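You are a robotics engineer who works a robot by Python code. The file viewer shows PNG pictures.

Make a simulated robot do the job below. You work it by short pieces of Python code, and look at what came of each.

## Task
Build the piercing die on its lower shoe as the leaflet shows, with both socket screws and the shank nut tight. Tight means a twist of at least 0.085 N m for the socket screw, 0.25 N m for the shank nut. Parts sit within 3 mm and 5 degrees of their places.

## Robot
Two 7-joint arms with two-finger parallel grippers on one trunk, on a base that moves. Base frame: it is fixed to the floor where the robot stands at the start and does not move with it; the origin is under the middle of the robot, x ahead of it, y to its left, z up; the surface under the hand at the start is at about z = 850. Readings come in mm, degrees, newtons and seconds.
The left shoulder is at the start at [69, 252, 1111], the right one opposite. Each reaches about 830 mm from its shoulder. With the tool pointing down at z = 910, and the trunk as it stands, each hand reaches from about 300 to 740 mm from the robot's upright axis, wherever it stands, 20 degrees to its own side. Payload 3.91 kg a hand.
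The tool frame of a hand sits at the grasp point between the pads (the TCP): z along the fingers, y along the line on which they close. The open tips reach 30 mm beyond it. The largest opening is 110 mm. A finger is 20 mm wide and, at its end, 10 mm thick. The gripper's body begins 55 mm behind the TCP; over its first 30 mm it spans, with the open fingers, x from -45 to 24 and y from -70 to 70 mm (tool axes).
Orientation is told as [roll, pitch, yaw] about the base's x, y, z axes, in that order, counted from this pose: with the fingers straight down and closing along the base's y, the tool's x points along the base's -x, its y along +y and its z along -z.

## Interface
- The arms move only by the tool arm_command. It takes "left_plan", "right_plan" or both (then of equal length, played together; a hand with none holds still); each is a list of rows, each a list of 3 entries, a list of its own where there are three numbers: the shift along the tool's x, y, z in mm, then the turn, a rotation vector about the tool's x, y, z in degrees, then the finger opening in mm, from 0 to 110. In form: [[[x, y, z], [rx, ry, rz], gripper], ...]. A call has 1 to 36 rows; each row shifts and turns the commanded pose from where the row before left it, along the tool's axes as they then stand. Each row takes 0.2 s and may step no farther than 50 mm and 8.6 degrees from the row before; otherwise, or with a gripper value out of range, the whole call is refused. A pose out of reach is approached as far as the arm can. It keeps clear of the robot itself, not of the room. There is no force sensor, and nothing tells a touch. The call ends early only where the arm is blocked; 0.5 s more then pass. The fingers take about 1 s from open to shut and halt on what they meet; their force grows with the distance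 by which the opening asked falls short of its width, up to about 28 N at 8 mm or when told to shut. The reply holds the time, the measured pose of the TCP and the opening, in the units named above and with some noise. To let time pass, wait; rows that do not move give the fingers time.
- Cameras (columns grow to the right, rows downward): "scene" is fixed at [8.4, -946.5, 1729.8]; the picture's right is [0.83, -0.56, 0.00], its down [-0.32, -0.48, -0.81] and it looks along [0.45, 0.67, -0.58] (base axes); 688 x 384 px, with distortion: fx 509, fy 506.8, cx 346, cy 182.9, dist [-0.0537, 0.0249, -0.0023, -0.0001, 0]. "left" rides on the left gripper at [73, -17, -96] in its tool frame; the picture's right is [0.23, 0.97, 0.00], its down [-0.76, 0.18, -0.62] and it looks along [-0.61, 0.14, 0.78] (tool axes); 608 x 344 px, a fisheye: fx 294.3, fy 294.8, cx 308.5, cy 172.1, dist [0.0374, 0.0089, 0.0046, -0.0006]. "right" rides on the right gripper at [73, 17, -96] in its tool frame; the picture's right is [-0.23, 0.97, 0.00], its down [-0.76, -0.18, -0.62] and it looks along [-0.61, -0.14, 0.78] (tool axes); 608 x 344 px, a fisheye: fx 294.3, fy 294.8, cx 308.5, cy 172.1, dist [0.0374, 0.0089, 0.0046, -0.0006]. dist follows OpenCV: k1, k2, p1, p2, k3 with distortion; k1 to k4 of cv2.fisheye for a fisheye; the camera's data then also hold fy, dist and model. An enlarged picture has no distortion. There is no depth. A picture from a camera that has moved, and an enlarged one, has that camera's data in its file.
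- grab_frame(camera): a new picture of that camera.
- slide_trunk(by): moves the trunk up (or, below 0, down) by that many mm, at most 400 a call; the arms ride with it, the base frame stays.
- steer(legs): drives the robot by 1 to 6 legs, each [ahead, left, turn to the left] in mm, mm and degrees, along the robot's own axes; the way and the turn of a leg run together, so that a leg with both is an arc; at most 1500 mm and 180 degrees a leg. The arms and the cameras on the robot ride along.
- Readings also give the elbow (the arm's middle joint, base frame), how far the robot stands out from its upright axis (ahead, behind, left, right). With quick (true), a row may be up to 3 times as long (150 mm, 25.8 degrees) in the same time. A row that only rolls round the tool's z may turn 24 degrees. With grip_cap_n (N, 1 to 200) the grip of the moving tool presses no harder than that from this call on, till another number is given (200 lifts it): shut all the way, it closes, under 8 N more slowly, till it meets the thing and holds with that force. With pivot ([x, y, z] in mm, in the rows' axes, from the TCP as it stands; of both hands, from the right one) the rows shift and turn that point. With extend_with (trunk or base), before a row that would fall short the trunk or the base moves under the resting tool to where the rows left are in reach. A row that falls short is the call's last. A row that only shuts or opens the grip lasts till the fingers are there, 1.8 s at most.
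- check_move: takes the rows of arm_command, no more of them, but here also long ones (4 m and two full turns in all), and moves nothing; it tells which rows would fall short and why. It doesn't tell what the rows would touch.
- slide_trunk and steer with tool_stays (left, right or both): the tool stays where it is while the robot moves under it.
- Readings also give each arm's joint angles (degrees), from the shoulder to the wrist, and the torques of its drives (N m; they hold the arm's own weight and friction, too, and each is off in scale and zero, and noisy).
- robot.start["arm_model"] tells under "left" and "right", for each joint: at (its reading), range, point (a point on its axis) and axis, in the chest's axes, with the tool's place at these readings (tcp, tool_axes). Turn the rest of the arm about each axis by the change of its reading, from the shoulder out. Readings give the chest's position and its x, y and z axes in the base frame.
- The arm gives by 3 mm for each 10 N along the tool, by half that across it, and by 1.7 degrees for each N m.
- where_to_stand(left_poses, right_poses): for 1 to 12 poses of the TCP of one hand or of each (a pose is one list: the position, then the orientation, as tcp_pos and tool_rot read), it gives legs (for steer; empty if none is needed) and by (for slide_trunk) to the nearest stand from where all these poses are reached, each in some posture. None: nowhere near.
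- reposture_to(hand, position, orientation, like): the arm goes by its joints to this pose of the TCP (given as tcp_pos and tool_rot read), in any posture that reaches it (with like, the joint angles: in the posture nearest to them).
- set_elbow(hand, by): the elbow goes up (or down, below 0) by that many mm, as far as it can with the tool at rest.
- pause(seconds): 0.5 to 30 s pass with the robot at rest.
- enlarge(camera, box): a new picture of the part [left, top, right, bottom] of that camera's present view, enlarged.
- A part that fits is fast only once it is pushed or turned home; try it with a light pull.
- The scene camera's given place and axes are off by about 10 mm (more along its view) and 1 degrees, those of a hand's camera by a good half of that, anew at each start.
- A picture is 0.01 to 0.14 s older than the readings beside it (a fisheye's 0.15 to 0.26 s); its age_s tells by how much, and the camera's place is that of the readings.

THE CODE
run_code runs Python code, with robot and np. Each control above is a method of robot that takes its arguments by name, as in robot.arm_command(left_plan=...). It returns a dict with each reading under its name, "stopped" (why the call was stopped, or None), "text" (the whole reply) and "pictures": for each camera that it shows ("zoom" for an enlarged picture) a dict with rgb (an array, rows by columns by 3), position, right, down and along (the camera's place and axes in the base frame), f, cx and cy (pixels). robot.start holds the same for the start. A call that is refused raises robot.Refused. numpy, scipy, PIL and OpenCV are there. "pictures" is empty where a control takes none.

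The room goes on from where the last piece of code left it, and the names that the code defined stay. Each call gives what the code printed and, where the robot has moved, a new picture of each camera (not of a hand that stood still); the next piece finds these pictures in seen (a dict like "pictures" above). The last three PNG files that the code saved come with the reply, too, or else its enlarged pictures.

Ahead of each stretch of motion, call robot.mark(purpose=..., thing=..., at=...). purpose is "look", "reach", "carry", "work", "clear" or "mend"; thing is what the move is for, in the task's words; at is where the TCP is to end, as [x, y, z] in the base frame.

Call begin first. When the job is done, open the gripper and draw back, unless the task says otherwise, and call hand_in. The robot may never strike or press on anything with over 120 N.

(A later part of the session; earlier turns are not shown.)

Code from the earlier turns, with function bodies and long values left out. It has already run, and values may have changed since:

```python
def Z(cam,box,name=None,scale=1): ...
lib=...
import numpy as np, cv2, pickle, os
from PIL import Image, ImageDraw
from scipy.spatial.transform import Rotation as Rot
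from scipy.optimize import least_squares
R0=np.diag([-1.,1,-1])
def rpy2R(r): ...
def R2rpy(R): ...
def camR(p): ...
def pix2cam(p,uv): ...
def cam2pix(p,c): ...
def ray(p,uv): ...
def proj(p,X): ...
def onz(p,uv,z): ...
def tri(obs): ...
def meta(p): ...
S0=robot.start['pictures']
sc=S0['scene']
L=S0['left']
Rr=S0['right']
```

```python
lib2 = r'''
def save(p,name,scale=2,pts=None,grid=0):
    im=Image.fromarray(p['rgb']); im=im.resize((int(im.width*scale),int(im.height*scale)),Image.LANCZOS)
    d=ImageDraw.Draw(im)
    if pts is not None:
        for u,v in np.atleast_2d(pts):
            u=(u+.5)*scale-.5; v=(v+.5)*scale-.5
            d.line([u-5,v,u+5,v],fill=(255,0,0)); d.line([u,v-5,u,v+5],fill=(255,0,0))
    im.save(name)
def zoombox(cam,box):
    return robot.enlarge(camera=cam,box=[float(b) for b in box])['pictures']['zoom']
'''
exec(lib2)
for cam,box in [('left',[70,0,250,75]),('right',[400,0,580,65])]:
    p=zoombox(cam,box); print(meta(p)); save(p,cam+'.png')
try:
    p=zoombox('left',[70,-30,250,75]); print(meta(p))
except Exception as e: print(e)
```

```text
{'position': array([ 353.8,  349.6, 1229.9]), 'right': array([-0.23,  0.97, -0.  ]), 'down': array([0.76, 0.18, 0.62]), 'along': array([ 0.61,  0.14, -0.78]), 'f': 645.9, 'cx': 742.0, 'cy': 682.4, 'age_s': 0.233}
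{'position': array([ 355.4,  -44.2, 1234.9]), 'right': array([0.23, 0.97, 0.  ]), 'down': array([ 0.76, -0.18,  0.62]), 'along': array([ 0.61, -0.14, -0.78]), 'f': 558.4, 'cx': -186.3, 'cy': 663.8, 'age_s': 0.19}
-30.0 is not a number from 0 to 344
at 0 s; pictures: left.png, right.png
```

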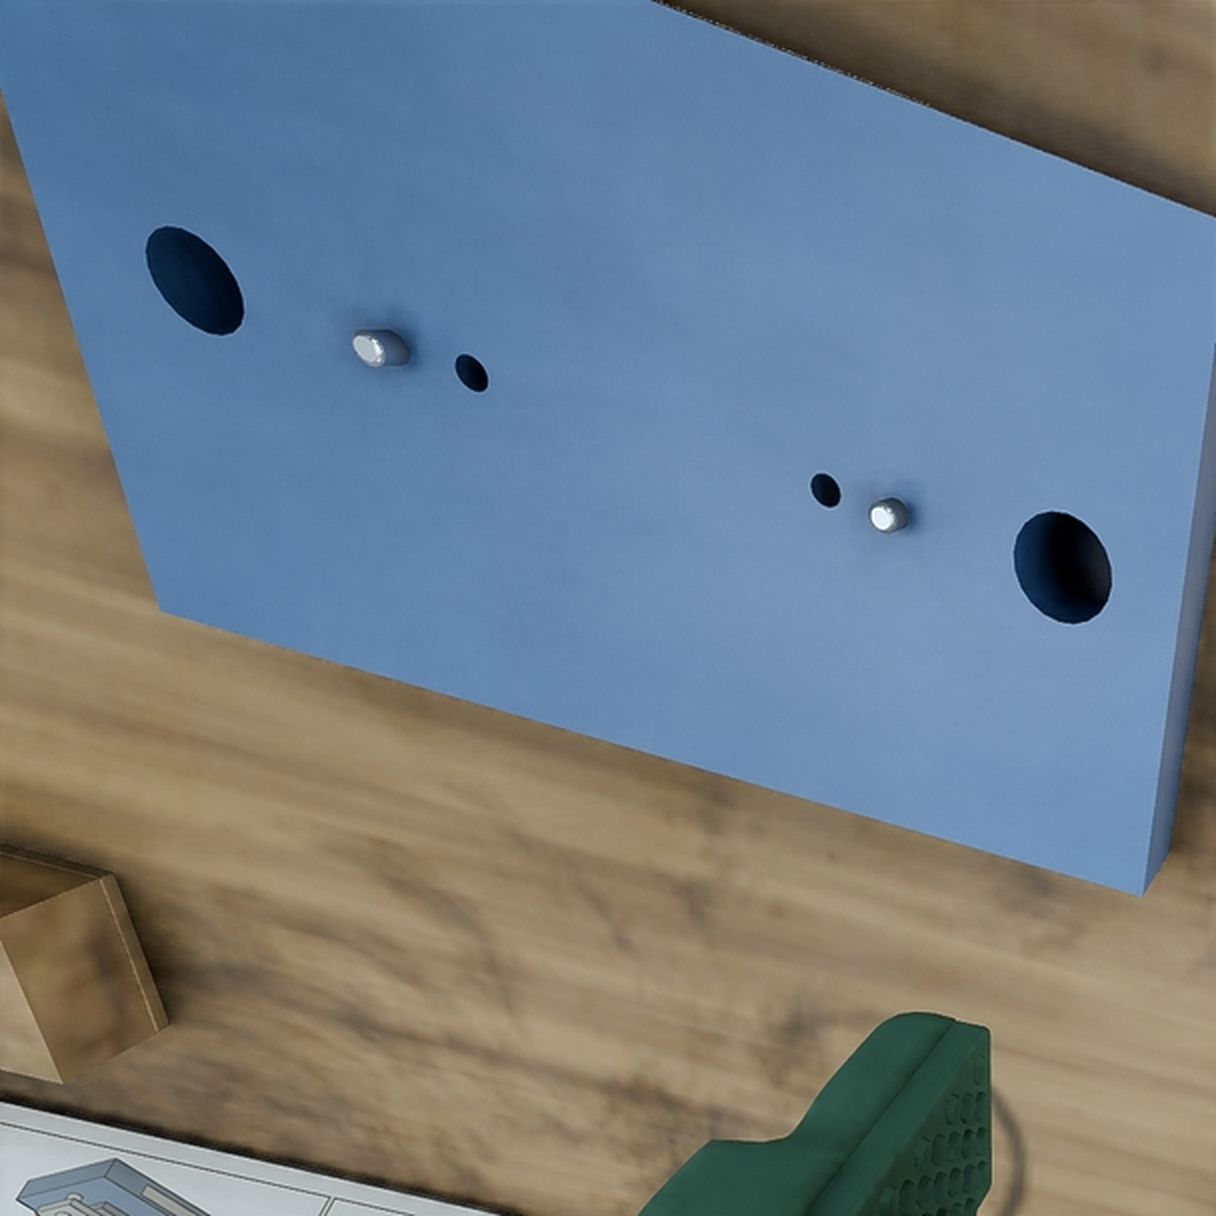

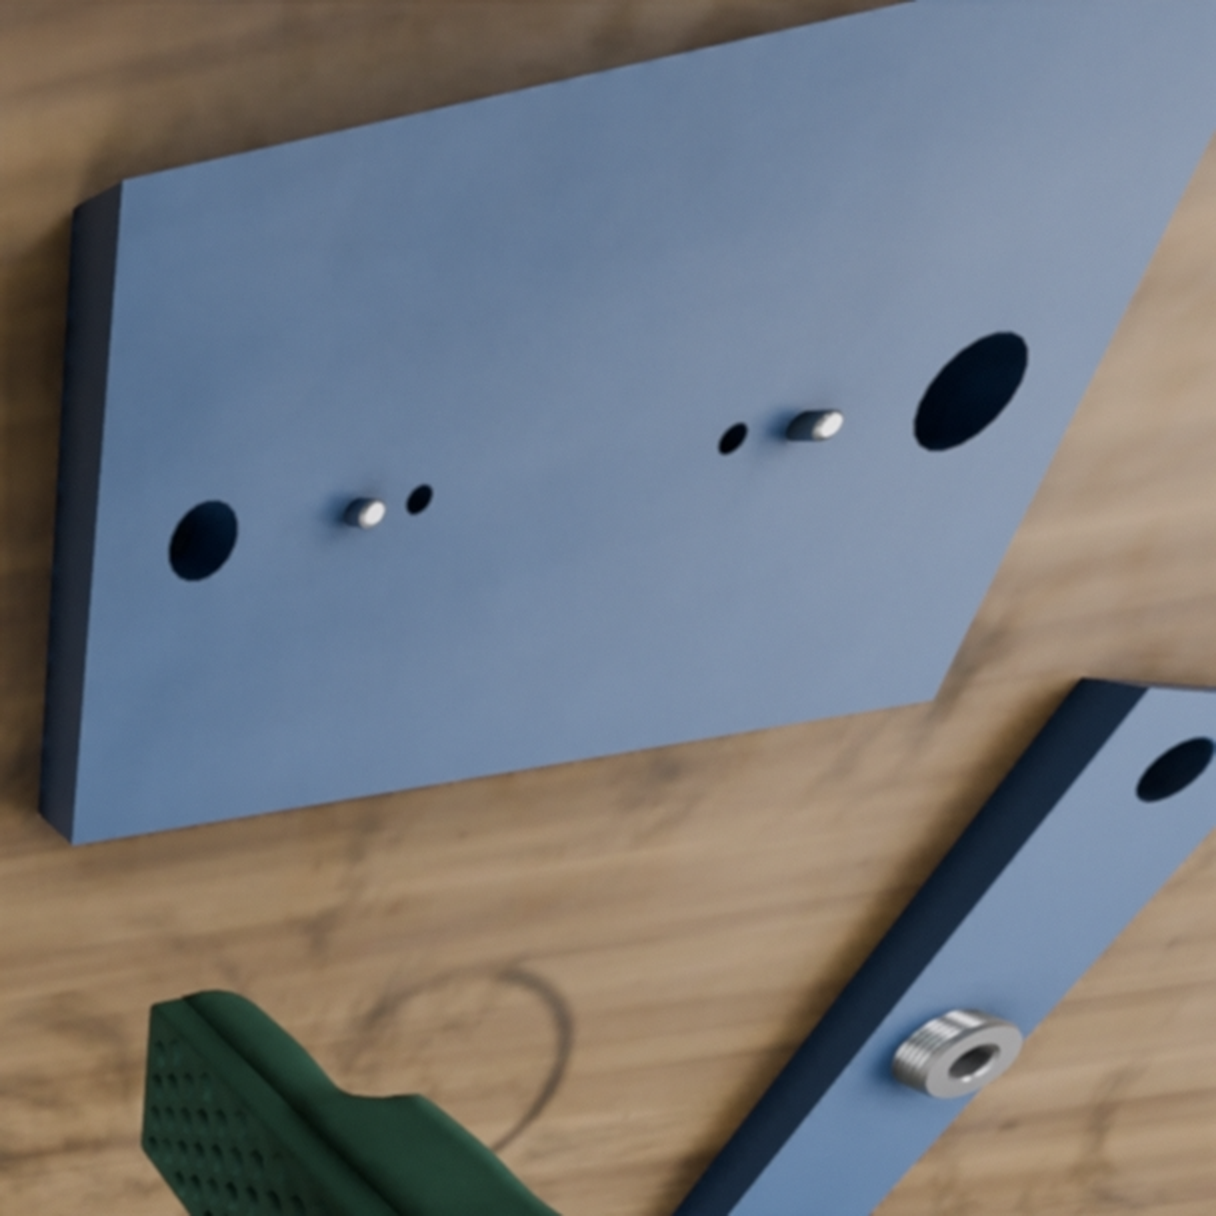

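```python
lib3 = r'''
from scipy.ndimage import map_coordinates, gaussian_filter1d
def zoomat(cam,p0,X,half=None,mm=None):
    uv=proj(p0,X)[0]; H,W=p0['rgb'].shape[:2]
    if mm is not None: half=mm/np.linalg.norm(np.array(X)-p0['position'])*p0['f']
    half=max(half,20)
    hx,hy=(half*1.79,half) if cam=='scene' else (half,half)
    l=np.clip(uv[0]-hx,0,W-2*hx); t=np.clip(uv[1]-hy,0,H-2*hy)
    return zoombox(cam,[round(l),round(t),round(l+2*hx),round(t+2*hy)])
def samp(p,X,ch=None):
    sh=X.shape[:-1]; uv=proj(p,X.reshape(-1,3)); im=p['rgb'].astype(float)
    out=np.stack([map_coordinates(im[...,c],[uv[:,1],uv[:,0]],order=1,cval=np.nan) for c in range(3)],-1)
    return out.reshape(sh+(3,))
def ortho(p,c,z,half,n=600):
    hx,hy=(half,half) if np.isscalar(half) else half
    res=2*max(hx,hy)/n
    xs=c[0]+hx-(np.arange(int(2*hx/res))+.5)*res; ys=c[1]+hy-(np.arange(int(2*hy/res))+.5)*res
    X=np.stack(list(np.meshgrid(xs,ys,indexing='ij'))+[np.full((len(xs),len(ys)),z)],-1)
    return np.nan_to_num(samp(p,X)).astype(np.uint8),xs,ys
def orthoimg(p,c,z,half,n=600,step=5,circles=(),gam=1):
    im,xs,ys=ortho(p,c,z,half,n); im=(255*(im/255.)**gam).astype(np.uint8); im=Image.fromarray(im); d=ImageDraw.Draw(im); res=xs[0]-xs[1]
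    for x in np.arange(np.ceil(xs[-1]/step)*step,xs[0],step):
        v=(xs[0]-x)/res; d.line([0,v,8,v],fill=(255,255,0)); d.text((10,v-5),'%g'%x,fill=(255,255,0))
        for y in np.arange(np.ceil(ys[-1]/step)*step,ys[0],step):
            u=(ys[0]-y)/res; d.point([(u,v),(u+1,v),(u-1,v),(u,v+1),(u,v-1)],fill=(255,255,0))
    for y in np.arange(np.ceil(ys[-1]/step)*step,ys[0],step):
        u=(ys[0]-y)/res; d.line([u,0,u,8],fill=(255,255,0)); d.text((u-8,10),'%g'%y,fill=(255,255,0))
    for x,y,r in circles:
        u=(ys[0]-y)/res; v=(xs[0]-x)/res; d.ellipse([u-r/res,v-r/res,u+r/res,v+r/res],outline=(255,0,0))
    return im
def tile(ims,name,cols=None):
    cols=cols or len(ims); w=max(i.width for i in ims); h=max(i.height for i in ims)
    T=Image.new('RGB',(w*cols,h*((len(ims)+cols-1)//cols)))
    for k,i in enumerate(ims): T.paste(i,(w*(k%cols),h*(k//cols)))
    T.save(name)
def circ(p,X,r,pol=1,win=None,arc=(0,360),fixr=False,it=3,axes=None):
    """fit circle on the plane through X. pol=1 dark inside, -1 bright inside, 0 any colour edge"""
    X=np.array(X,float); win=win or max(.5*r,1.)
    E=np.eye(3) if axes is None else axes
    for k in range(it):
        a=np.radians(np.linspace(arc[0],arc[1],90,endpoint=False)); D=np.outer(np.cos(a),E[:,0])+np.outer(np.sin(a),E[:,1])
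        t=np.linspace(max(r-win,0.05*r),r+win,81)
        I=samp(p,X+D[:,None,:]*t[None,:,None]); ok=np.isfinite(I).all((1,2)); I=np.nan_to_num(I)
        G=gaussian_filter1d(I,2.0,axis=1,order=1,mode='nearest')
        g=np.linalg.norm(G,axis=2) if pol==0 else pol*G.sum(2)
        j=g[:,2:-2].argmax(1)+2; i=np.arange(len(a)); y0,y1,y2=g[i,j-1],g[i,j],g[i,j+1]
        tt=t[j]+np.clip(.5*(y0-y2)/(y0-2*y1+y2-1e-9),-1,1)*(t[1]-t[0])
        P=(np.c_[np.cos(a),np.sin(a)]*tt[:,None])[ok]
        f=lambda q:np.hypot(P[:,0]-q[0],P[:,1]-q[1])-(r if fixr else q[2])
        s=least_squares(f,[0,0,r],loss='cauchy',f_scale=0.03*r+0.03)
        X=X+E[:,0]*s.x[0]+E[:,1]*s.x[1]; r=r if fixr else s.x[2]; win=max(win*.6,.5)
    return X,r,np.median(np.abs(s.fun))
'''
exec(lib3)
pl=zoombox('left',[70,0,250,75]); pr=zoombox('right',[400,0,580,65]); ps=zoombox('scene',[205,150,295,200])
save(ps,'s.png')
Lp={'hR':(195,280),'sR':(471,373),'sL':(825,490),'hL':(1063,567),'cFR':(161,610),'cFL':(1143,895)}
Rp={'hR':(203,540),'sR':(419,499),'sL':(733,438),'hL':(971,391),'cFR':(73,845),'cFL':(934,699)}
for k in Lp:
    print(k,tri([(pl,np.array(Lp[k])/2-.25),(pr,np.array(Rp[k])/2-.25)]))
for i in range(3):
    g=robot.grab_frame(camera='left'); print(g['text'][:200], g['pictures']['left']['position'],g['pictures']['left']['along'])
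```

```text
hR (array([406.77,  93.11, 889.22]), array([1.69, 1.69]))
sR (array([410.13, 144.27, 889.97]), array([1.76, 1.76]))
sL (array([414.45, 215.03, 890.83]), array([1.93, 1.93]))
hL (array([417.38, 266.14, 891.18]), array([2.13, 2.13]))
cFR (array([474.6 ,  62.19, 888.18]), array([2.28, 2.28]))
cFL (array([488.05, 288.46, 890.61]), array([2.66, 2.66]))
taken [ 353.8  349.6 1229.9] [ 0.61  0.14 -0.78]
taken [ 353.8  349.6 1229.9] [ 0.61  0.14 -0.78]
taken [ 353.8  349.6 1229.9] [ 0.61  0.14 -0.78]
at 0 s; pictures: s.png
```

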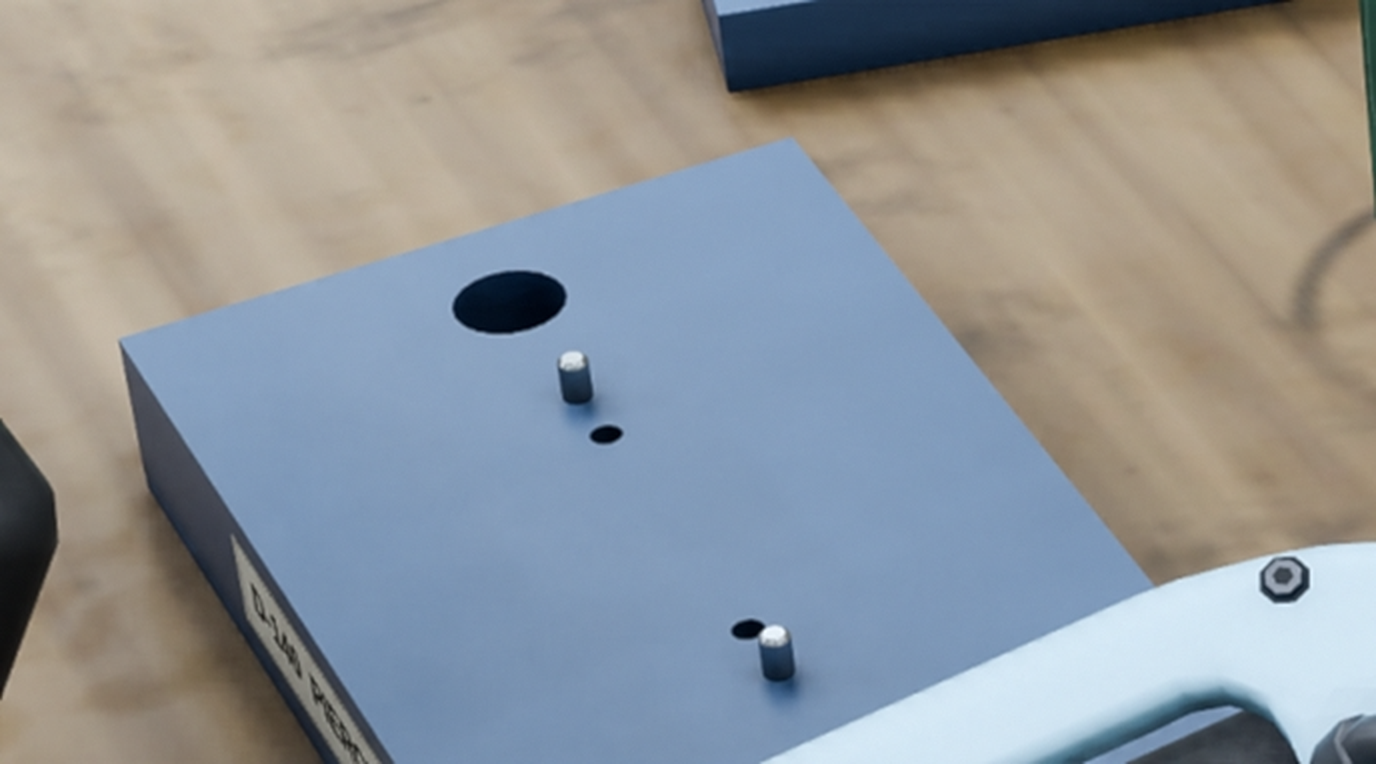

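```python
P0={}
P0['R_die']=zoomat('right',Rr,[466,-257,870],mm=65)
P0['R_strip']=zoombox('right',[120,0,240,40])
P0['R_strip2']=zoombox('right',[170,0,260,30])
P0['L_upper']=zoomat('left',L,[612,357,875],mm=110)
P0['S_die']=zoomat('scene',sc,[483,-260,870],mm=60)
P0['S_strip']=zoomat('scene',sc,[344,-171,860],mm=110)
P0['L_shoe']=pl;P0['R_shoe']=pr;P0['S_shoe']=ps
tile([orthoimg(P0['R_die'],[466,-257],864,70,step=10),orthoimg(P0['S_die'],[483,-260],864,70,step=10)],'a.png')
tile([orthoimg(P0['R_strip'],[330,-171],862,120,step=20),orthoimg(P0['S_strip'],[344,-171],862,120,step=20)],'b.png')
tile([orthoimg(P0['L_upper'],[612,357],874,120,step=20),orthoimg(pl,[412,180],890,120,step=20)],'c.png')
```

```text
at 0 s; pictures: a.png, b.png, c.png
```

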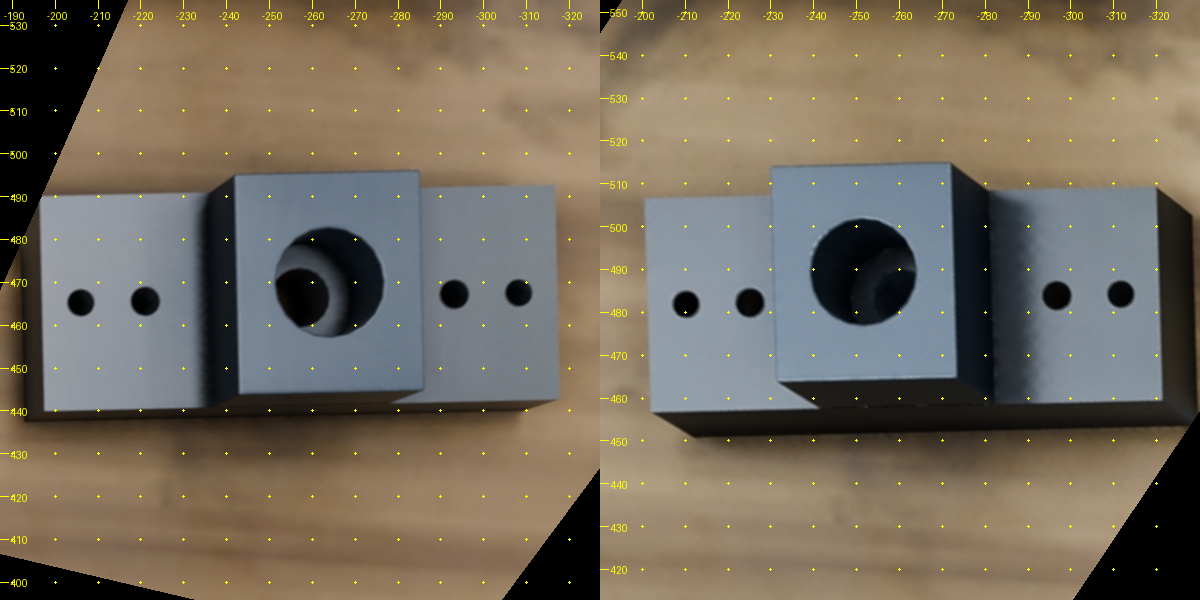

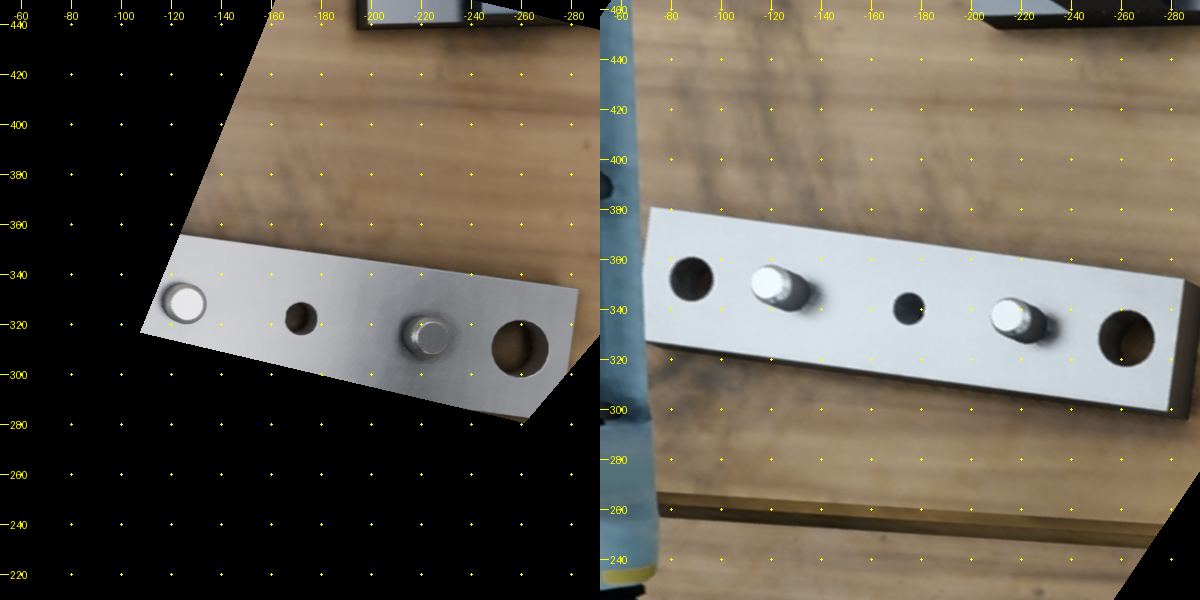

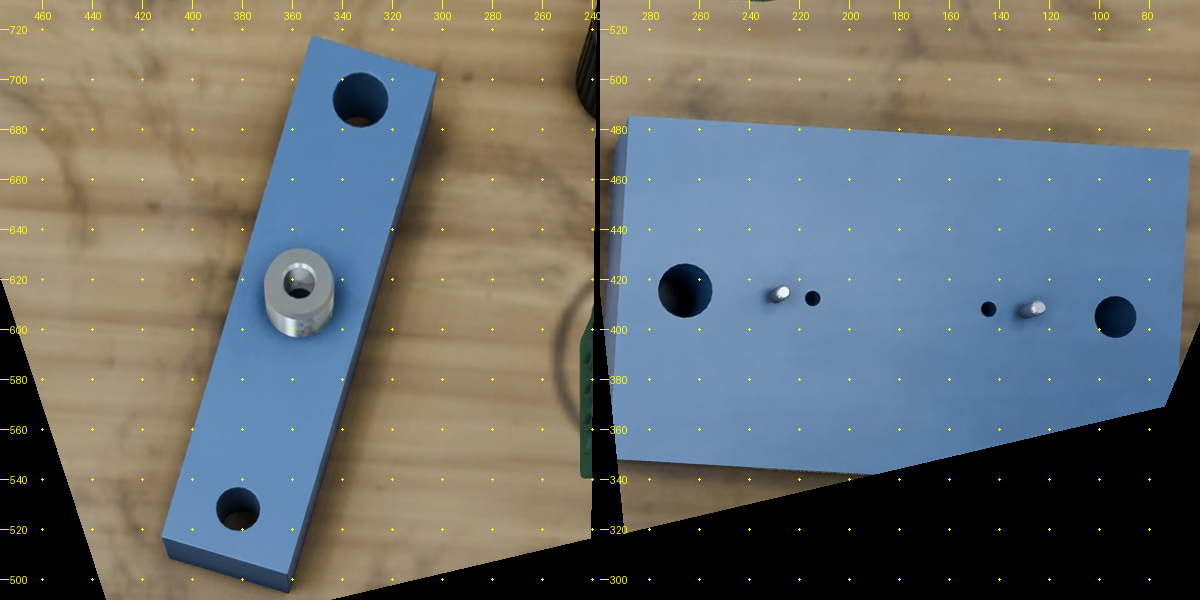

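```python
lib4 = r'''
STN={}; OBS=[]; CAL={c:np.zeros(6) for c in ['left','right','scene']}; SN={}; PTS={}; ZG={}
def station(cam,p):
    key=(cam,)+tuple(np.round(p['position'],1))+tuple(np.round(p['along'],4)) if cam!='scene' else ('scene',)
    if key not in STN: STN[key]=(cam,np.array(p['position'],float),camR(p))
    return key
def tag(cam,p):
    p['cam']=cam; p['key']=station(cam,p); return p
def stpose(key,cal=None,sn=None):
    cam,t,R=STN[key]; c=CAL[cam] if cal is None else cal; n=SN.get(key,np.zeros(6)) if sn is None else sn
    t1=t+R@c[:3]; R1=R@Rot.from_rotvec(np.radians(c[3:])).as_matrix()
    if cam!='scene':
        tcp=t+R@TCPINCAM[cam]; Rn=Rot.from_rotvec(np.radians(n[3:])).as_matrix()
        t1=tcp+n[:3]+Rn@(t1-tcp); R1=Rn@R1
    return t1,R1
def cor(p):
    t,R=stpose(p['key']); q=dict(p); q['position']=t; q['right'],q['down'],q['along']=R.T; return q
def addobs(p,name,uv=None,X=None,sig=0.03):
    """p: tagged picture (raw or corrected); X: a 3D point on the ray, in p's own geometry; sig in degrees"""
    if uv is None: uv=proj(p,X)[0]
    global OBS
    OBS[:]=[o for o in OBS if not(o[0]==p['key'] and o[1]==name)]
    OBS.append((p['key'],name,pix2cam(p,uv)[0],sig))
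def zat(cam,X,mm=None,half=None):
    p0=tag(cam,robot.grab_frame(camera=cam)['pictures'][cam]) if cam!='scene' else SC0
    return tag(cam,zoomat(cam,cor(p0),X,half=half,mm=mm))
'''
exec(lib4)
TCPINCAM={}
MOUNT={}
for c in ['left','right']:
    Rt=rpy2R(robot.start[c+'_tool_rot']); Rc=camR(S0[c])
    TCPINCAM[c]=Rc.T@(np.array(robot.start[c+'_tcp_pos'])-S0[c]['position']); print(TCPINCAM[c], Rt.T@(S0[c]['position']-robot.start[c+'_tcp_pos'])); print(np.round(Rt.T@Rc,4).tolist())
SC0=tag('scene',sc); tag('left',L); tag('right',Rr)
P0['L_far']=zoombox('left',[0,20,60,80]); P0['L_far2']=zoombox('left',[0,0,100,100])
P0['S_upper']=zoombox('scene',[235,110,300,160]); P0['R_upper']=zoombox('right',[520,45,608,170])
P0['R_rack']=zoombox('right',[225,110,385,225]); P0['L_rack']=zoombox('left',[0,70,75,150])
for k,p in P0.items(): tag({'R':'right','L':'left','S':'scene'}[k[0]],p)
def fit(p,name,X,r,pol=1,sig=.02,add=True,**k):
    X,r,e=circ(p,X,r,pol,**k); print(name,p['cam'],X,'d=%.2f e=%.3f'%(2*r,e))
    if add: addobs(p,name,X=X,sig=sig)
    return X,r
for n,X,r in [('die1',[465.5,-206,864],3.1),('die2',[465.7,-221,864],3.3),('die3',[467.3,-293,864],3.3),('die4',[467.7,-308,864],3.1)]:
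    fit(P0['R_die'],n,X,r); fit(P0['S_die'],n,np.array(X)+[16.5,-4,0],r)
fit(P0['R_die'],'dieC',onz(P0['R_die'],proj(P0['R_die'],[470,-264,864]),878),12.3,win=2)
fit(P0['S_die'],'dieC',onz(P0['S_die'],proj(P0['S_die'],[489.5,-251.5,864]),878),12.3,win=2)
fit(P0['R_strip'],'stC',[322,-172,862],6.3);fit(P0['R_strip'],'stB',[310,-259.5,862],11.2,win=2)
fit(P0['S_strip'],'stC',[340.5,-175,862],6.3);fit(P0['S_strip'],'stB',[328.5,-262,862],11.2,win=2);fit(P0['S_strip'],'stS',[352,-88,862],8.7,win=2)
for k,r in [('hR',8.3),('sR',3),('sL',3),('hL',10.8)]:
    fit(pl,k,onz(pl,np.array(Lp[k])/2,890),r); fit(pr,k,onz(pr,np.array(Rp[k])/2,890),r)
for k,uv,r in [('hL',(510,302),10.8),('sL',(606,434),3),('sR',(748,629),3)]:
    fit(ps,k,onz(ps,np.array(uv)/2,890),r)
for k in ['cFR','cFL']:
    addobs(pl,k,uv=np.array(Lp[k])/2-.25,sig=.04); addobs(pr,k,uv=np.array(Rp[k])/2-.25,sig=.04)
addobs(ps,'cFL',uv=np.array([792,138])/2-.25,sig=.02)
fit(P0['L_upper'],'upB',[692,333,874],11,win=3);fit(P0['L_upper'],'upS',[528,382,874],8.6,win=3)
tile([Image.fromarray(P0[k]['rgb']) for k in ['L_far','L_far2']],'a.png')
tile([Image.fromarray(P0[k]['rgb']) for k in ['S_upper','R_upper']],'b.png')
tile([Image.fromarray(P0[k]['rgb']) for k in ['R_rack','L_rack']],'c.png')
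```

```text
[ -0.82  -0.49 121.37] [ 73.69 -16.17 -95.07]
[[0.2272, -0.7602, -0.6087], [0.9739, 0.1785, 0.1406], [0.0018, -0.6247, 0.7809]]
[ -0.19  -2.9  121.86] [ 71.73  17.04 -97.07]
[[-0.2272, -0.7615, -0.6071], [0.9739, -0.1769, -0.1425], [0.0012, -0.6236, 0.7817]]
die1 right [ 465.37 -205.89  864.  ] d=6.14 e=0.037
die1 scene [ 481.99 -210.13  864.  ] d=6.17 e=0.068
die2 right [ 465.7 -220.9  864. ] d=6.64 e=0.034
die2 scene [ 482.31 -225.03  864.  ] d=6.69 e=0.036
die3 right [ 467.3  -293.02  864.  ] d=6.62 e=0.038
die3 scene [ 484.02 -296.6   864.  ] d=6.70 e=0.042
die4 right [ 467.68 -308.05  864.  ] d=6.13 e=0.038
die4 scene [ 484.39 -311.52  864.  ] d=6.17 e=0.054
dieC right [ 465.77 -255.55  878.  ] d=24.52 e=0.099
dieC scene [ 481.7 -262.7  878. ] d=24.41 e=0.061
stC right [ 322.46 -171.51  862.  ] d=13.12 e=0.046
stB right [ 310.49 -259.09  862.  ] d=22.88 e=0.053
stC scene [ 340.47 -174.61  862.  ] d=12.79 e=0.092
stB scene [ 328.61 -261.65  862.  ] d=22.67 e=0.103
stS scene [352.3  -87.71 862.  ] d=17.56 e=0.116
hR left [405.18  93.79 890.  ] d=16.74 e=0.062
hR right [408.56  92.86 890.  ] d=16.47 e=0.066
sR left [408.3  144.54 890.  ] d=6.18 e=0.051
sR right [411.95 144.38 890.  ] d=5.61 e=0.110
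sL left [412.62 214.91 890.  ] d=6.13 e=0.060
sL right [416.6  215.75 890.  ] d=5.66 e=0.092
hL left [415.76 265.86 890.  ] d=21.67 e=0.050
hL right [419.96 267.35 890.  ] d=21.41 e=0.085
hL scene [436.05 259.95 890.  ] d=21.70 e=0.091
sL scene [432.68 208.32 890.  ] d=5.91 e=0.096
sR scene [428.   136.85 890.  ] d=5.85 e=0.110
upB left [691.99 332.76 874.  ] d=22.05 e=0.093
upS left [528.43 381.74 874.  ] d=17.52 e=0.045
at 0 s; pictures: a.png, b.png, c.png
```

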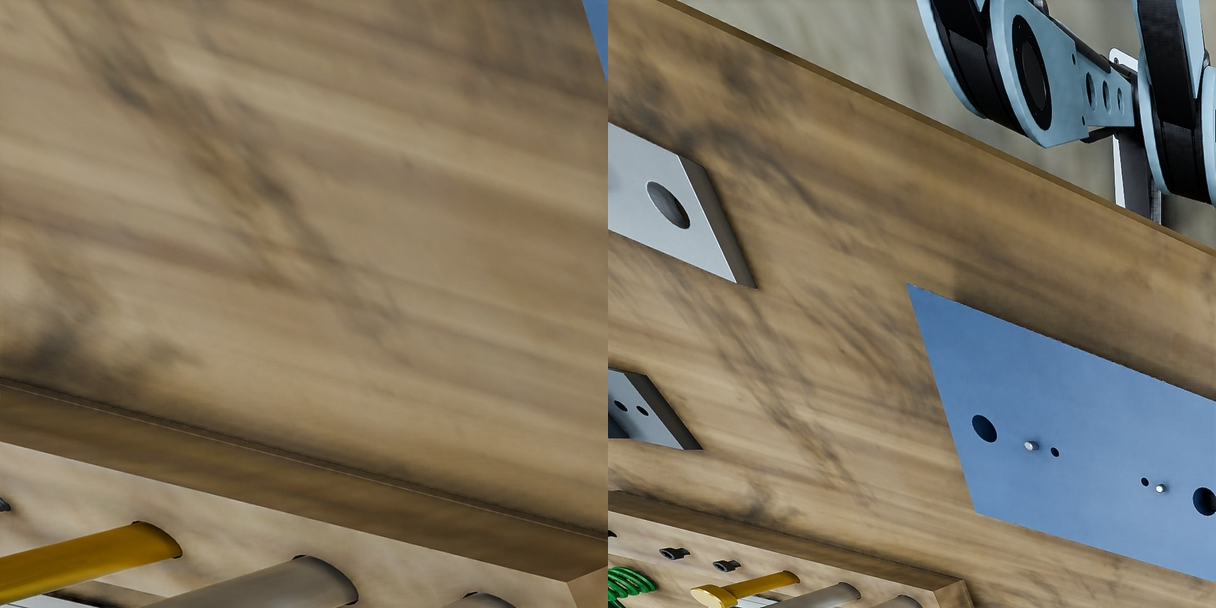

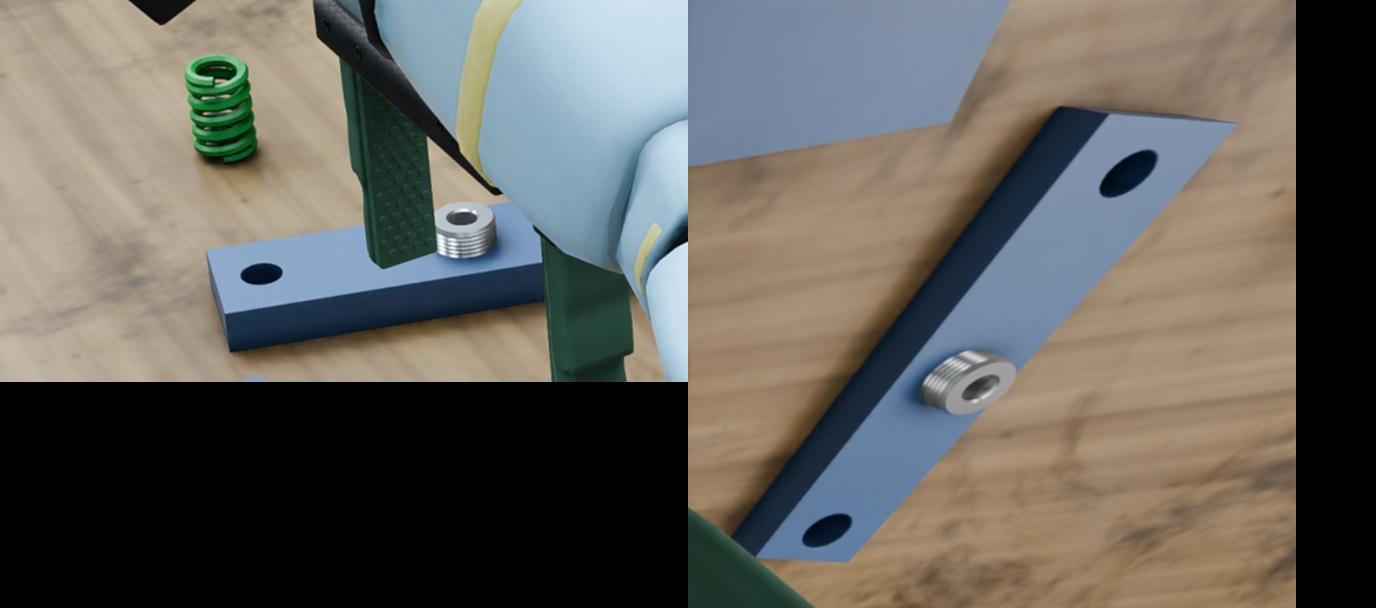

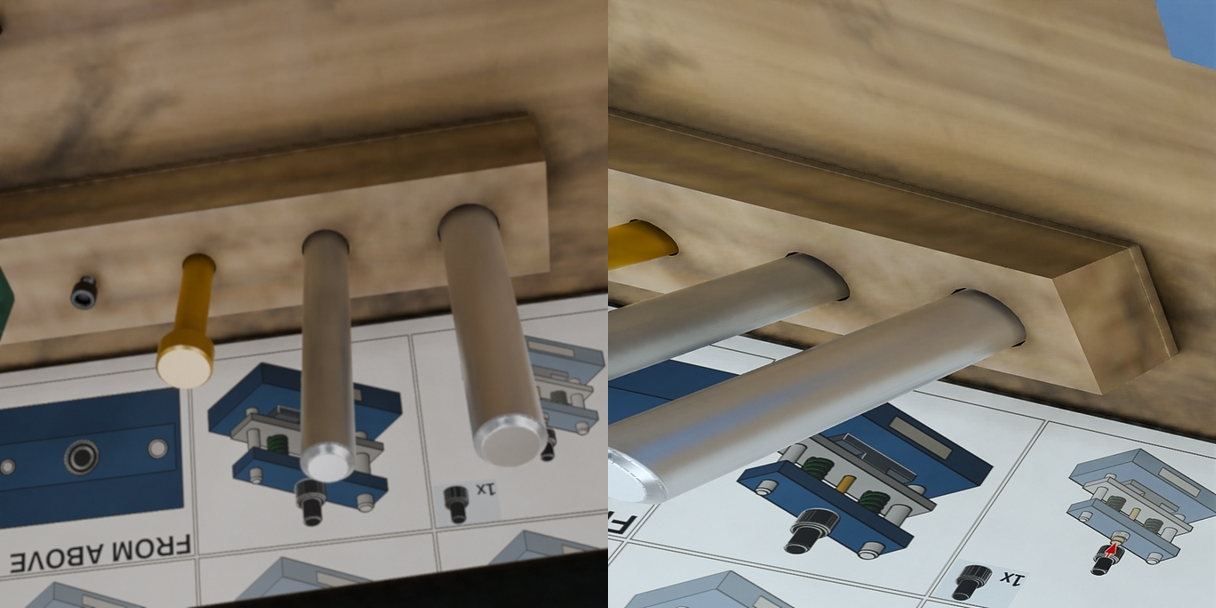

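```python
lib5 = r'''
def BA(verbose=True,sn=(0.4,0.08),extra=None):
    from scipy.sparse import lil_matrix
    names=sorted(set(o[1] for o in OBS)); cnt={n:len(set(o[0] for o in OBS if o[1]==n)) for n in names}
    names=[n for n in names if cnt[n]>=2 or any(n in g for g in ZG.values())]
    ob=[o for o in OBS if o[1] in names]
    keys=sorted(set(o[0] for o in ob if o[0][0]!='scene'),key=str); cams=['left','right','scene']
    for n in names:
        if n not in PTS:
            A=np.zeros((3,3)); b=np.zeros(3)
            for o in ob:
                if o[1]==n:
                    t,R=stpose(o[0]); d=R@o[2]; M=np.eye(3)-np.outer(d,d); A+=M; b+=M@t
            A[2,2]+=1e-4; b[2]+=1e-4*880
            PTS[n]=np.linalg.solve(A,b)
    x0=np.concatenate([CAL[c] for c in cams]+[SN.get(k,np.zeros(6)) for k in keys]+[PTS[n] for n in names])
    nk=len(keys); idx={n:i for i,n in enumerate(names)}
    byk={}
    for o in ob: byk.setdefault(o[0],[]).append(o)
    pk={k:(np.array([idx[o[1]] for o in v]),np.array([o[2] for o in v]),np.array([o[3] for o in v])) for k,v in byk.items()}
    def un(x): return dict(zip(cams,x[:18].reshape(3,6))),dict(zip(keys,x[18:18+6*nk].reshape(-1,6))),x[18+6*nk:].reshape(-1,3)
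    def res(x,det=False):
        C,N,P=un(x); r=[]; dd=[]
        for k,(ii,D,s) in pk.items():
            t,R=stpose(k,C[k[0]],N.get(k,np.zeros(6))); v=(P[ii]-t)@R; dist=np.linalg.norm(v,axis=1); v=v/dist[:,None]
            e=np.degrees(v-D)/s[:,None]; en=np.linalg.norm(e,axis=1)
            w=np.sqrt(2*4*(np.sqrt(1+en**2/4)-1))/np.maximum(en,1e-9); w[en<1e-6]=1
            r.append((e*w[:,None]).ravel())
            if det: dd+=[(k,names[i],a,b) for i,a,b in zip(ii,en,np.linalg.norm(v-D,axis=1)*dist)]
        if det: return dd
        r+=[C['left']/[3,3,3,.4,.4,.4],C['right']/[3,3,3,.4,.4,.4],C['scene']/[7,7,12,.7,.7,.7]]
        for k in keys: r.append(N[k]/np.repeat(SNS.get(k,sn),3))
        for g in ZG.values():
            z=np.array([P[idx[n],2] for n in g if n in idx])
            if len(z)>1: r.append((z-z.mean())/0.05)
        if extra: r.append(np.array(extra(lambda n:P[idx[n]],C),float).ravel())
        return np.concatenate(r)
    s=least_squares(res,x0,method='lm' if len(res(x0))>=len(x0) else 'trf',max_nfev=20*len(x0))
    C,N,P=un(s.x); CAL.update(C); SN.update(N); PTS.update(dict(zip(names,P)))
    cov=np.linalg.pinv(s.jac.T@s.jac); sd=np.sqrt(np.diag(cov)); Cs,Ns,Ps=un(sd)
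    print('cost',round(s.cost,1),'n',len(ob))
    for c in cams: print(c,C[c],'+-',Cs[c])
    if verbose:
        for n in names:
            if verbose is True or n in verbose: print(n,PTS[n],'+-',Ps[idx[n]])
    for k,n,a,b in res(s.x,True):
        if a>3.5: print('  outlier',k[:4],n,'%.1f sig %.2f mm'%(a,b))
SNS={}
'''
exec(lib5)
p=P0['R_upper']; fit(p,'upS',onz(p,(1128-688,173),874),8.7,win=3); fit(p,'upB',onz(p,(827-688,530),874),11,win=3)
p=P0['S_upper']; fit(p,'upS',onz(p,(261,273),874),8.7,win=3)
p=P0['L_far2']; fit(p,'stS',onz(p,(668-608,205),862),8.7,win=3,sig=.05); 
addobs(p,'die1',uv=(642-608,411),sig=.06); addobs(p,'die2',uv=(621-608,406),sig=.06)
addobs(p,'cNR',uv=(906-608,283),sig=.06)
addobs(pr,'cNR',uv=np.array([123,180])/2-.25,sig=.04)
addobs(P0['R_rack'],'rkNL',uv=(546,161),sig=.05);addobs(P0['R_rack'],'rkFL',uv=(549,272),sig=.05)
addobs(P0['L_rack'],'rkNL',uv=(1053-608,278),sig=.05);addobs(P0['L_rack'],'rkFL',uv=(1102-608,394),sig=.05)
ZG['shoe']=['hR','sR','sL','hL','cFR','cFL','cNR']; ZG['die']=['die1','die2','die3','die4']; ZG['st']=['stC','stB','stS']; ZG['up']=['upS','upB']; ZG['rk']=['rkNL','rkFL']
BA()
```

```text
upS right [534.92 383.71 874.  ] d=17.43 e=0.108
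upB right [702.56 333.4  874.  ] d=22.04 e=0.167
upS scene [551.32 377.92 874.  ] d=17.61 e=0.073
stS left [332.45 -85.15 862.  ] d=17.60 e=0.129
cost 5.0 n 45
left [ 1.32  1.12 -1.51 -0.46 -0.26 -0.22] +- [2.69 2.34 2.25 0.15 0.2  0.2 ]
right [-1.99  0.12  2.8   0.09  0.24 -0.14] +- [2.39 2.23 2.14 0.14 0.18 0.19]
scene [-7.68 -2.19  2.45 -0.24 -0.39  0.13] +- [5.15 4.33 8.95 0.18 0.2  0.27]
cFL [489.95 287.71 889.53] +- [2.56 2.62 3.23]
cFR [476.22  60.24 889.53] +- [2.4  2.27 3.23]
cNR [337.94  68.4  889.53] +- [2.23 2.18 3.23]
die1 [ 465.86 -205.26  865.47] +- [2.58 3.14 3.5 ]
die2 [ 466.24 -220.08  865.46] +- [2.61 3.22 3.5 ]
die3 [ 468.11 -291.3   865.47] +- [2.74 3.63 3.5 ]
die4 [ 468.55 -306.13  865.47] +- [2.77 3.72 3.5 ]
dieC [ 467.16 -255.66  877.05] +- [2.66 3.42 3.45]
hL [419.25 264.96 889.53] +- [2.36 2.47 3.23]
hR [408.66  90.8  889.53] +- [2.25 2.18 3.23]
rkFL [616.19 -13.34 892.7 ] +- [2.96 2.6  3.34]
rkNL [566.58  -9.77 892.7 ] +- [2.73 2.51 3.34]
sL [416.12 213.44 889.53] +- [2.31 2.31 3.23]
sR [411.81 142.2  889.53] +- [2.26 2.19 3.23]
stB [ 313.14 -257.57  865.37] +- [2.62 3.36 3.43]
stC [ 324.5  -171.35  865.38] +- [2.46 2.9  3.43]
stS [335.74 -85.22 865.38] +- [2.36 2.59 3.43]
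upB [700.74 332.33 873.29] +- [3.58 3.09 3.4 ]
upS [533.49 381.99 873.29] +- [2.83 3.09 3.4 ]
at 0 s; pictures: none, as the robot has not moved
```

```python
lib6 = r'''
def sideimg(p,X,w,z0,z1,res=0.15,step=5,gam=1):
    """view on the upright plane through X that faces the camera; s>0 is to the right as seen"""
    X=np.array(X,float); v=X[:2]-p['position'][:2]; v/=np.linalg.norm(v); s=np.array([v[1],-v[0],0])
    ss=np.arange(-w,w,res); zs=np.arange(z1,z0,-res)
    G=np.array([X[0],X[1],0])+ss[None,:,None]*s+zs[:,None,None]*np.array([0,0,1.])
    im=Image.fromarray((255*(np.nan_to_num(samp(p,G))/255)**gam).astype(np.uint8)); d=ImageDraw.Draw(im)
    for z in np.arange(np.ceil(z0/step)*step,z1,step):
        y=(z1-z)/res; d.line([0,y,8,y],fill=(255,255,0)); d.text((10,y-5),'%g'%z,fill=(255,255,0)); d.line([w/res-2,y,w/res+2,y],fill=(255,0,0))
    for a in np.arange(-np.floor(w/step)*step,w,step):
        x=(a+w)/res; d.line([x,0,x,8],fill=(255,255,0)); d.text((x-5,10),'%g'%a,fill=(255,255,0))
    return im
'''
exec(lib6)
P0['S_rack']=tag('scene',zoombox('scene',[355,200,415,262])); P0['S_key']=tag('scene',zoombox('scene',[372,212,420,262]))
P0['R_screw']=tag('right',zoombox('right',[225,140,285,200])); P0['R_posts']=tag('right',zoombox('right',[295,135,380,220]))
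P0['L_nut']=tag('left',zoombox('left',[168,168,226,226])); P0['L_spring']=tag('left',zoombox('left',[355,128,411,184]))
P0['S_sprR']=zat('scene',[655,-380,870],mm=50);P0['S_sprL']=zat('scene',[580,520,870],mm=50)
tile([orthoimg(cor(P0['S_rack']),[585,-215],892.7,80,step=10),orthoimg(cor(P0['R_rack']),[590,-110],892.7,110,step=10)],'a.png')
tile([orthoimg(cor(P0['L_nut']),[755,235],851,60,step=10),orthoimg(cor(P0['L_spring']),[590,525],851,45,step=10)],'b.png')
tile([orthoimg(cor(P0['S_sprR']),[660,-370],851,50,step=10),orthoimg(cor(P0['S_sprL']),[590,535],851,50,step=10)],'c.png')
```

```text
at 0 s; pictures: a.png, b.png, c.png
```

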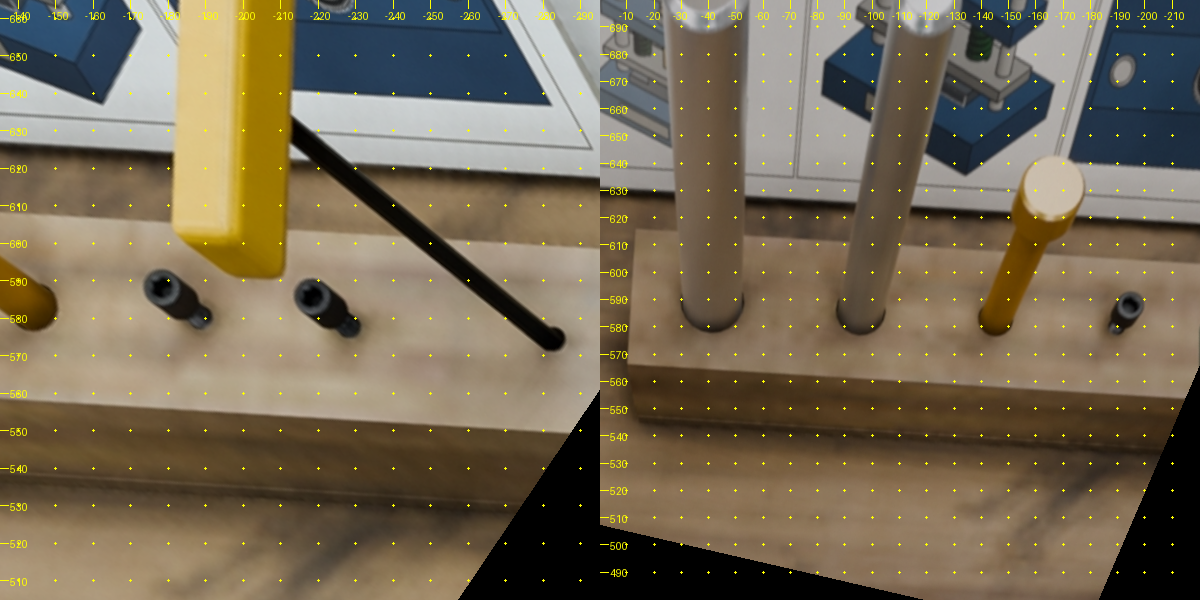

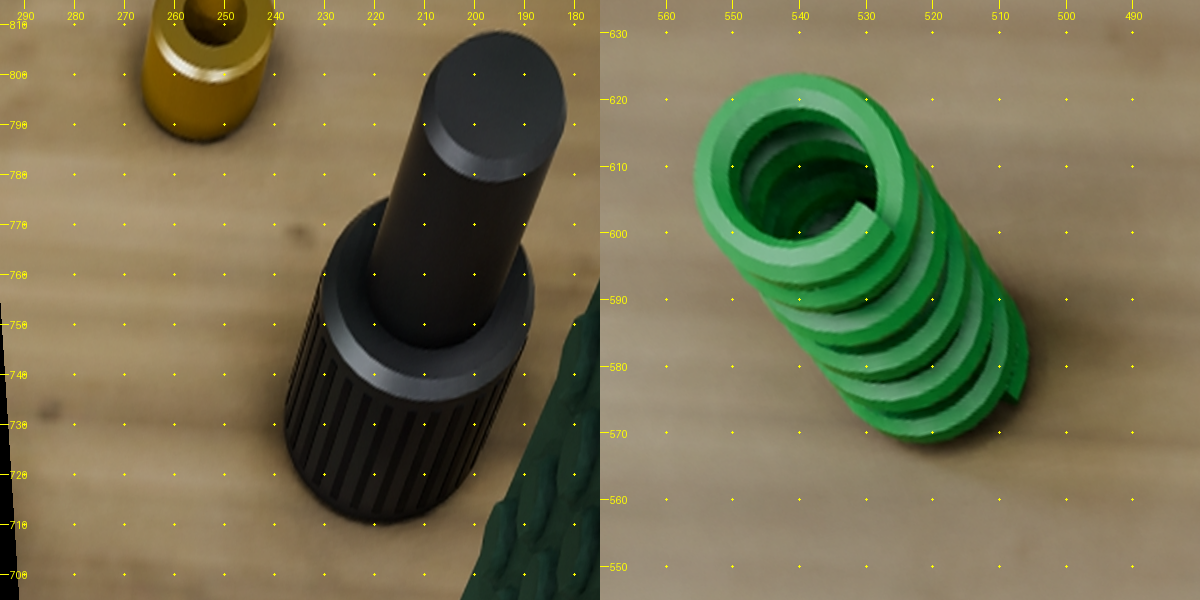

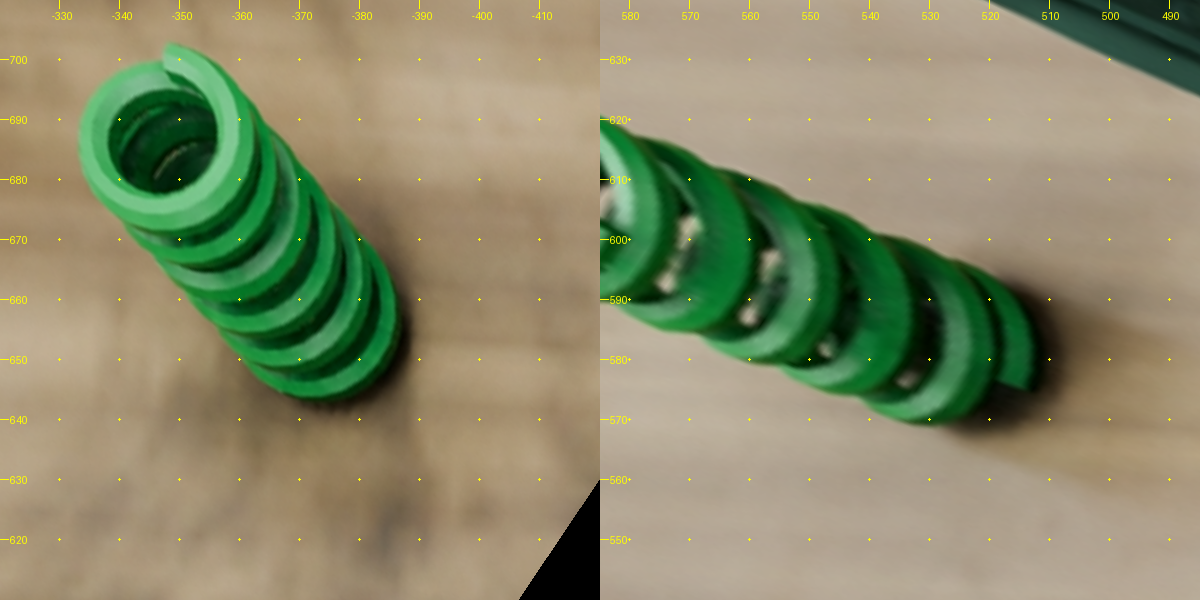

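```python
tile([sideimg(cor(P0['S_rack']),[580.5,-189],12,885,915,res=.05,step=2,gam=.7),sideimg(cor(P0['S_rack']),[583,-144],15,885,955,res=.117),sideimg(cor(P0['S_key']),[574.5,-283],45,885,1015,res=.217,step=10)],'a.png')
tile([sideimg(cor(P0['R_rack']),[589,-41.5],25,880,1010,res=.217,step=10),sideimg(cor(P0['R_rack']),[586,-95.5],25,880,1010,res=.217,step=10),sideimg(cor(P0['L_nut']),[730,218.5],25,830,940,res=.18),sideimg(cor(P0['L_nut']),[798,255],20,835,885,res=.12)],'b.png')
tile([sideimg(cor(P0['S_sprR']),[656,-374],20,840,910,res=.12),sideimg(cor(P0['S_sprL']),[582,521],20,840,910,res=.12),sideimg(cor(P0['S_upper']),[617,357],30,860,900,res=.1)],'c.png')
```

```text
at 0 s; pictures: a.png, b.png, c.png
```

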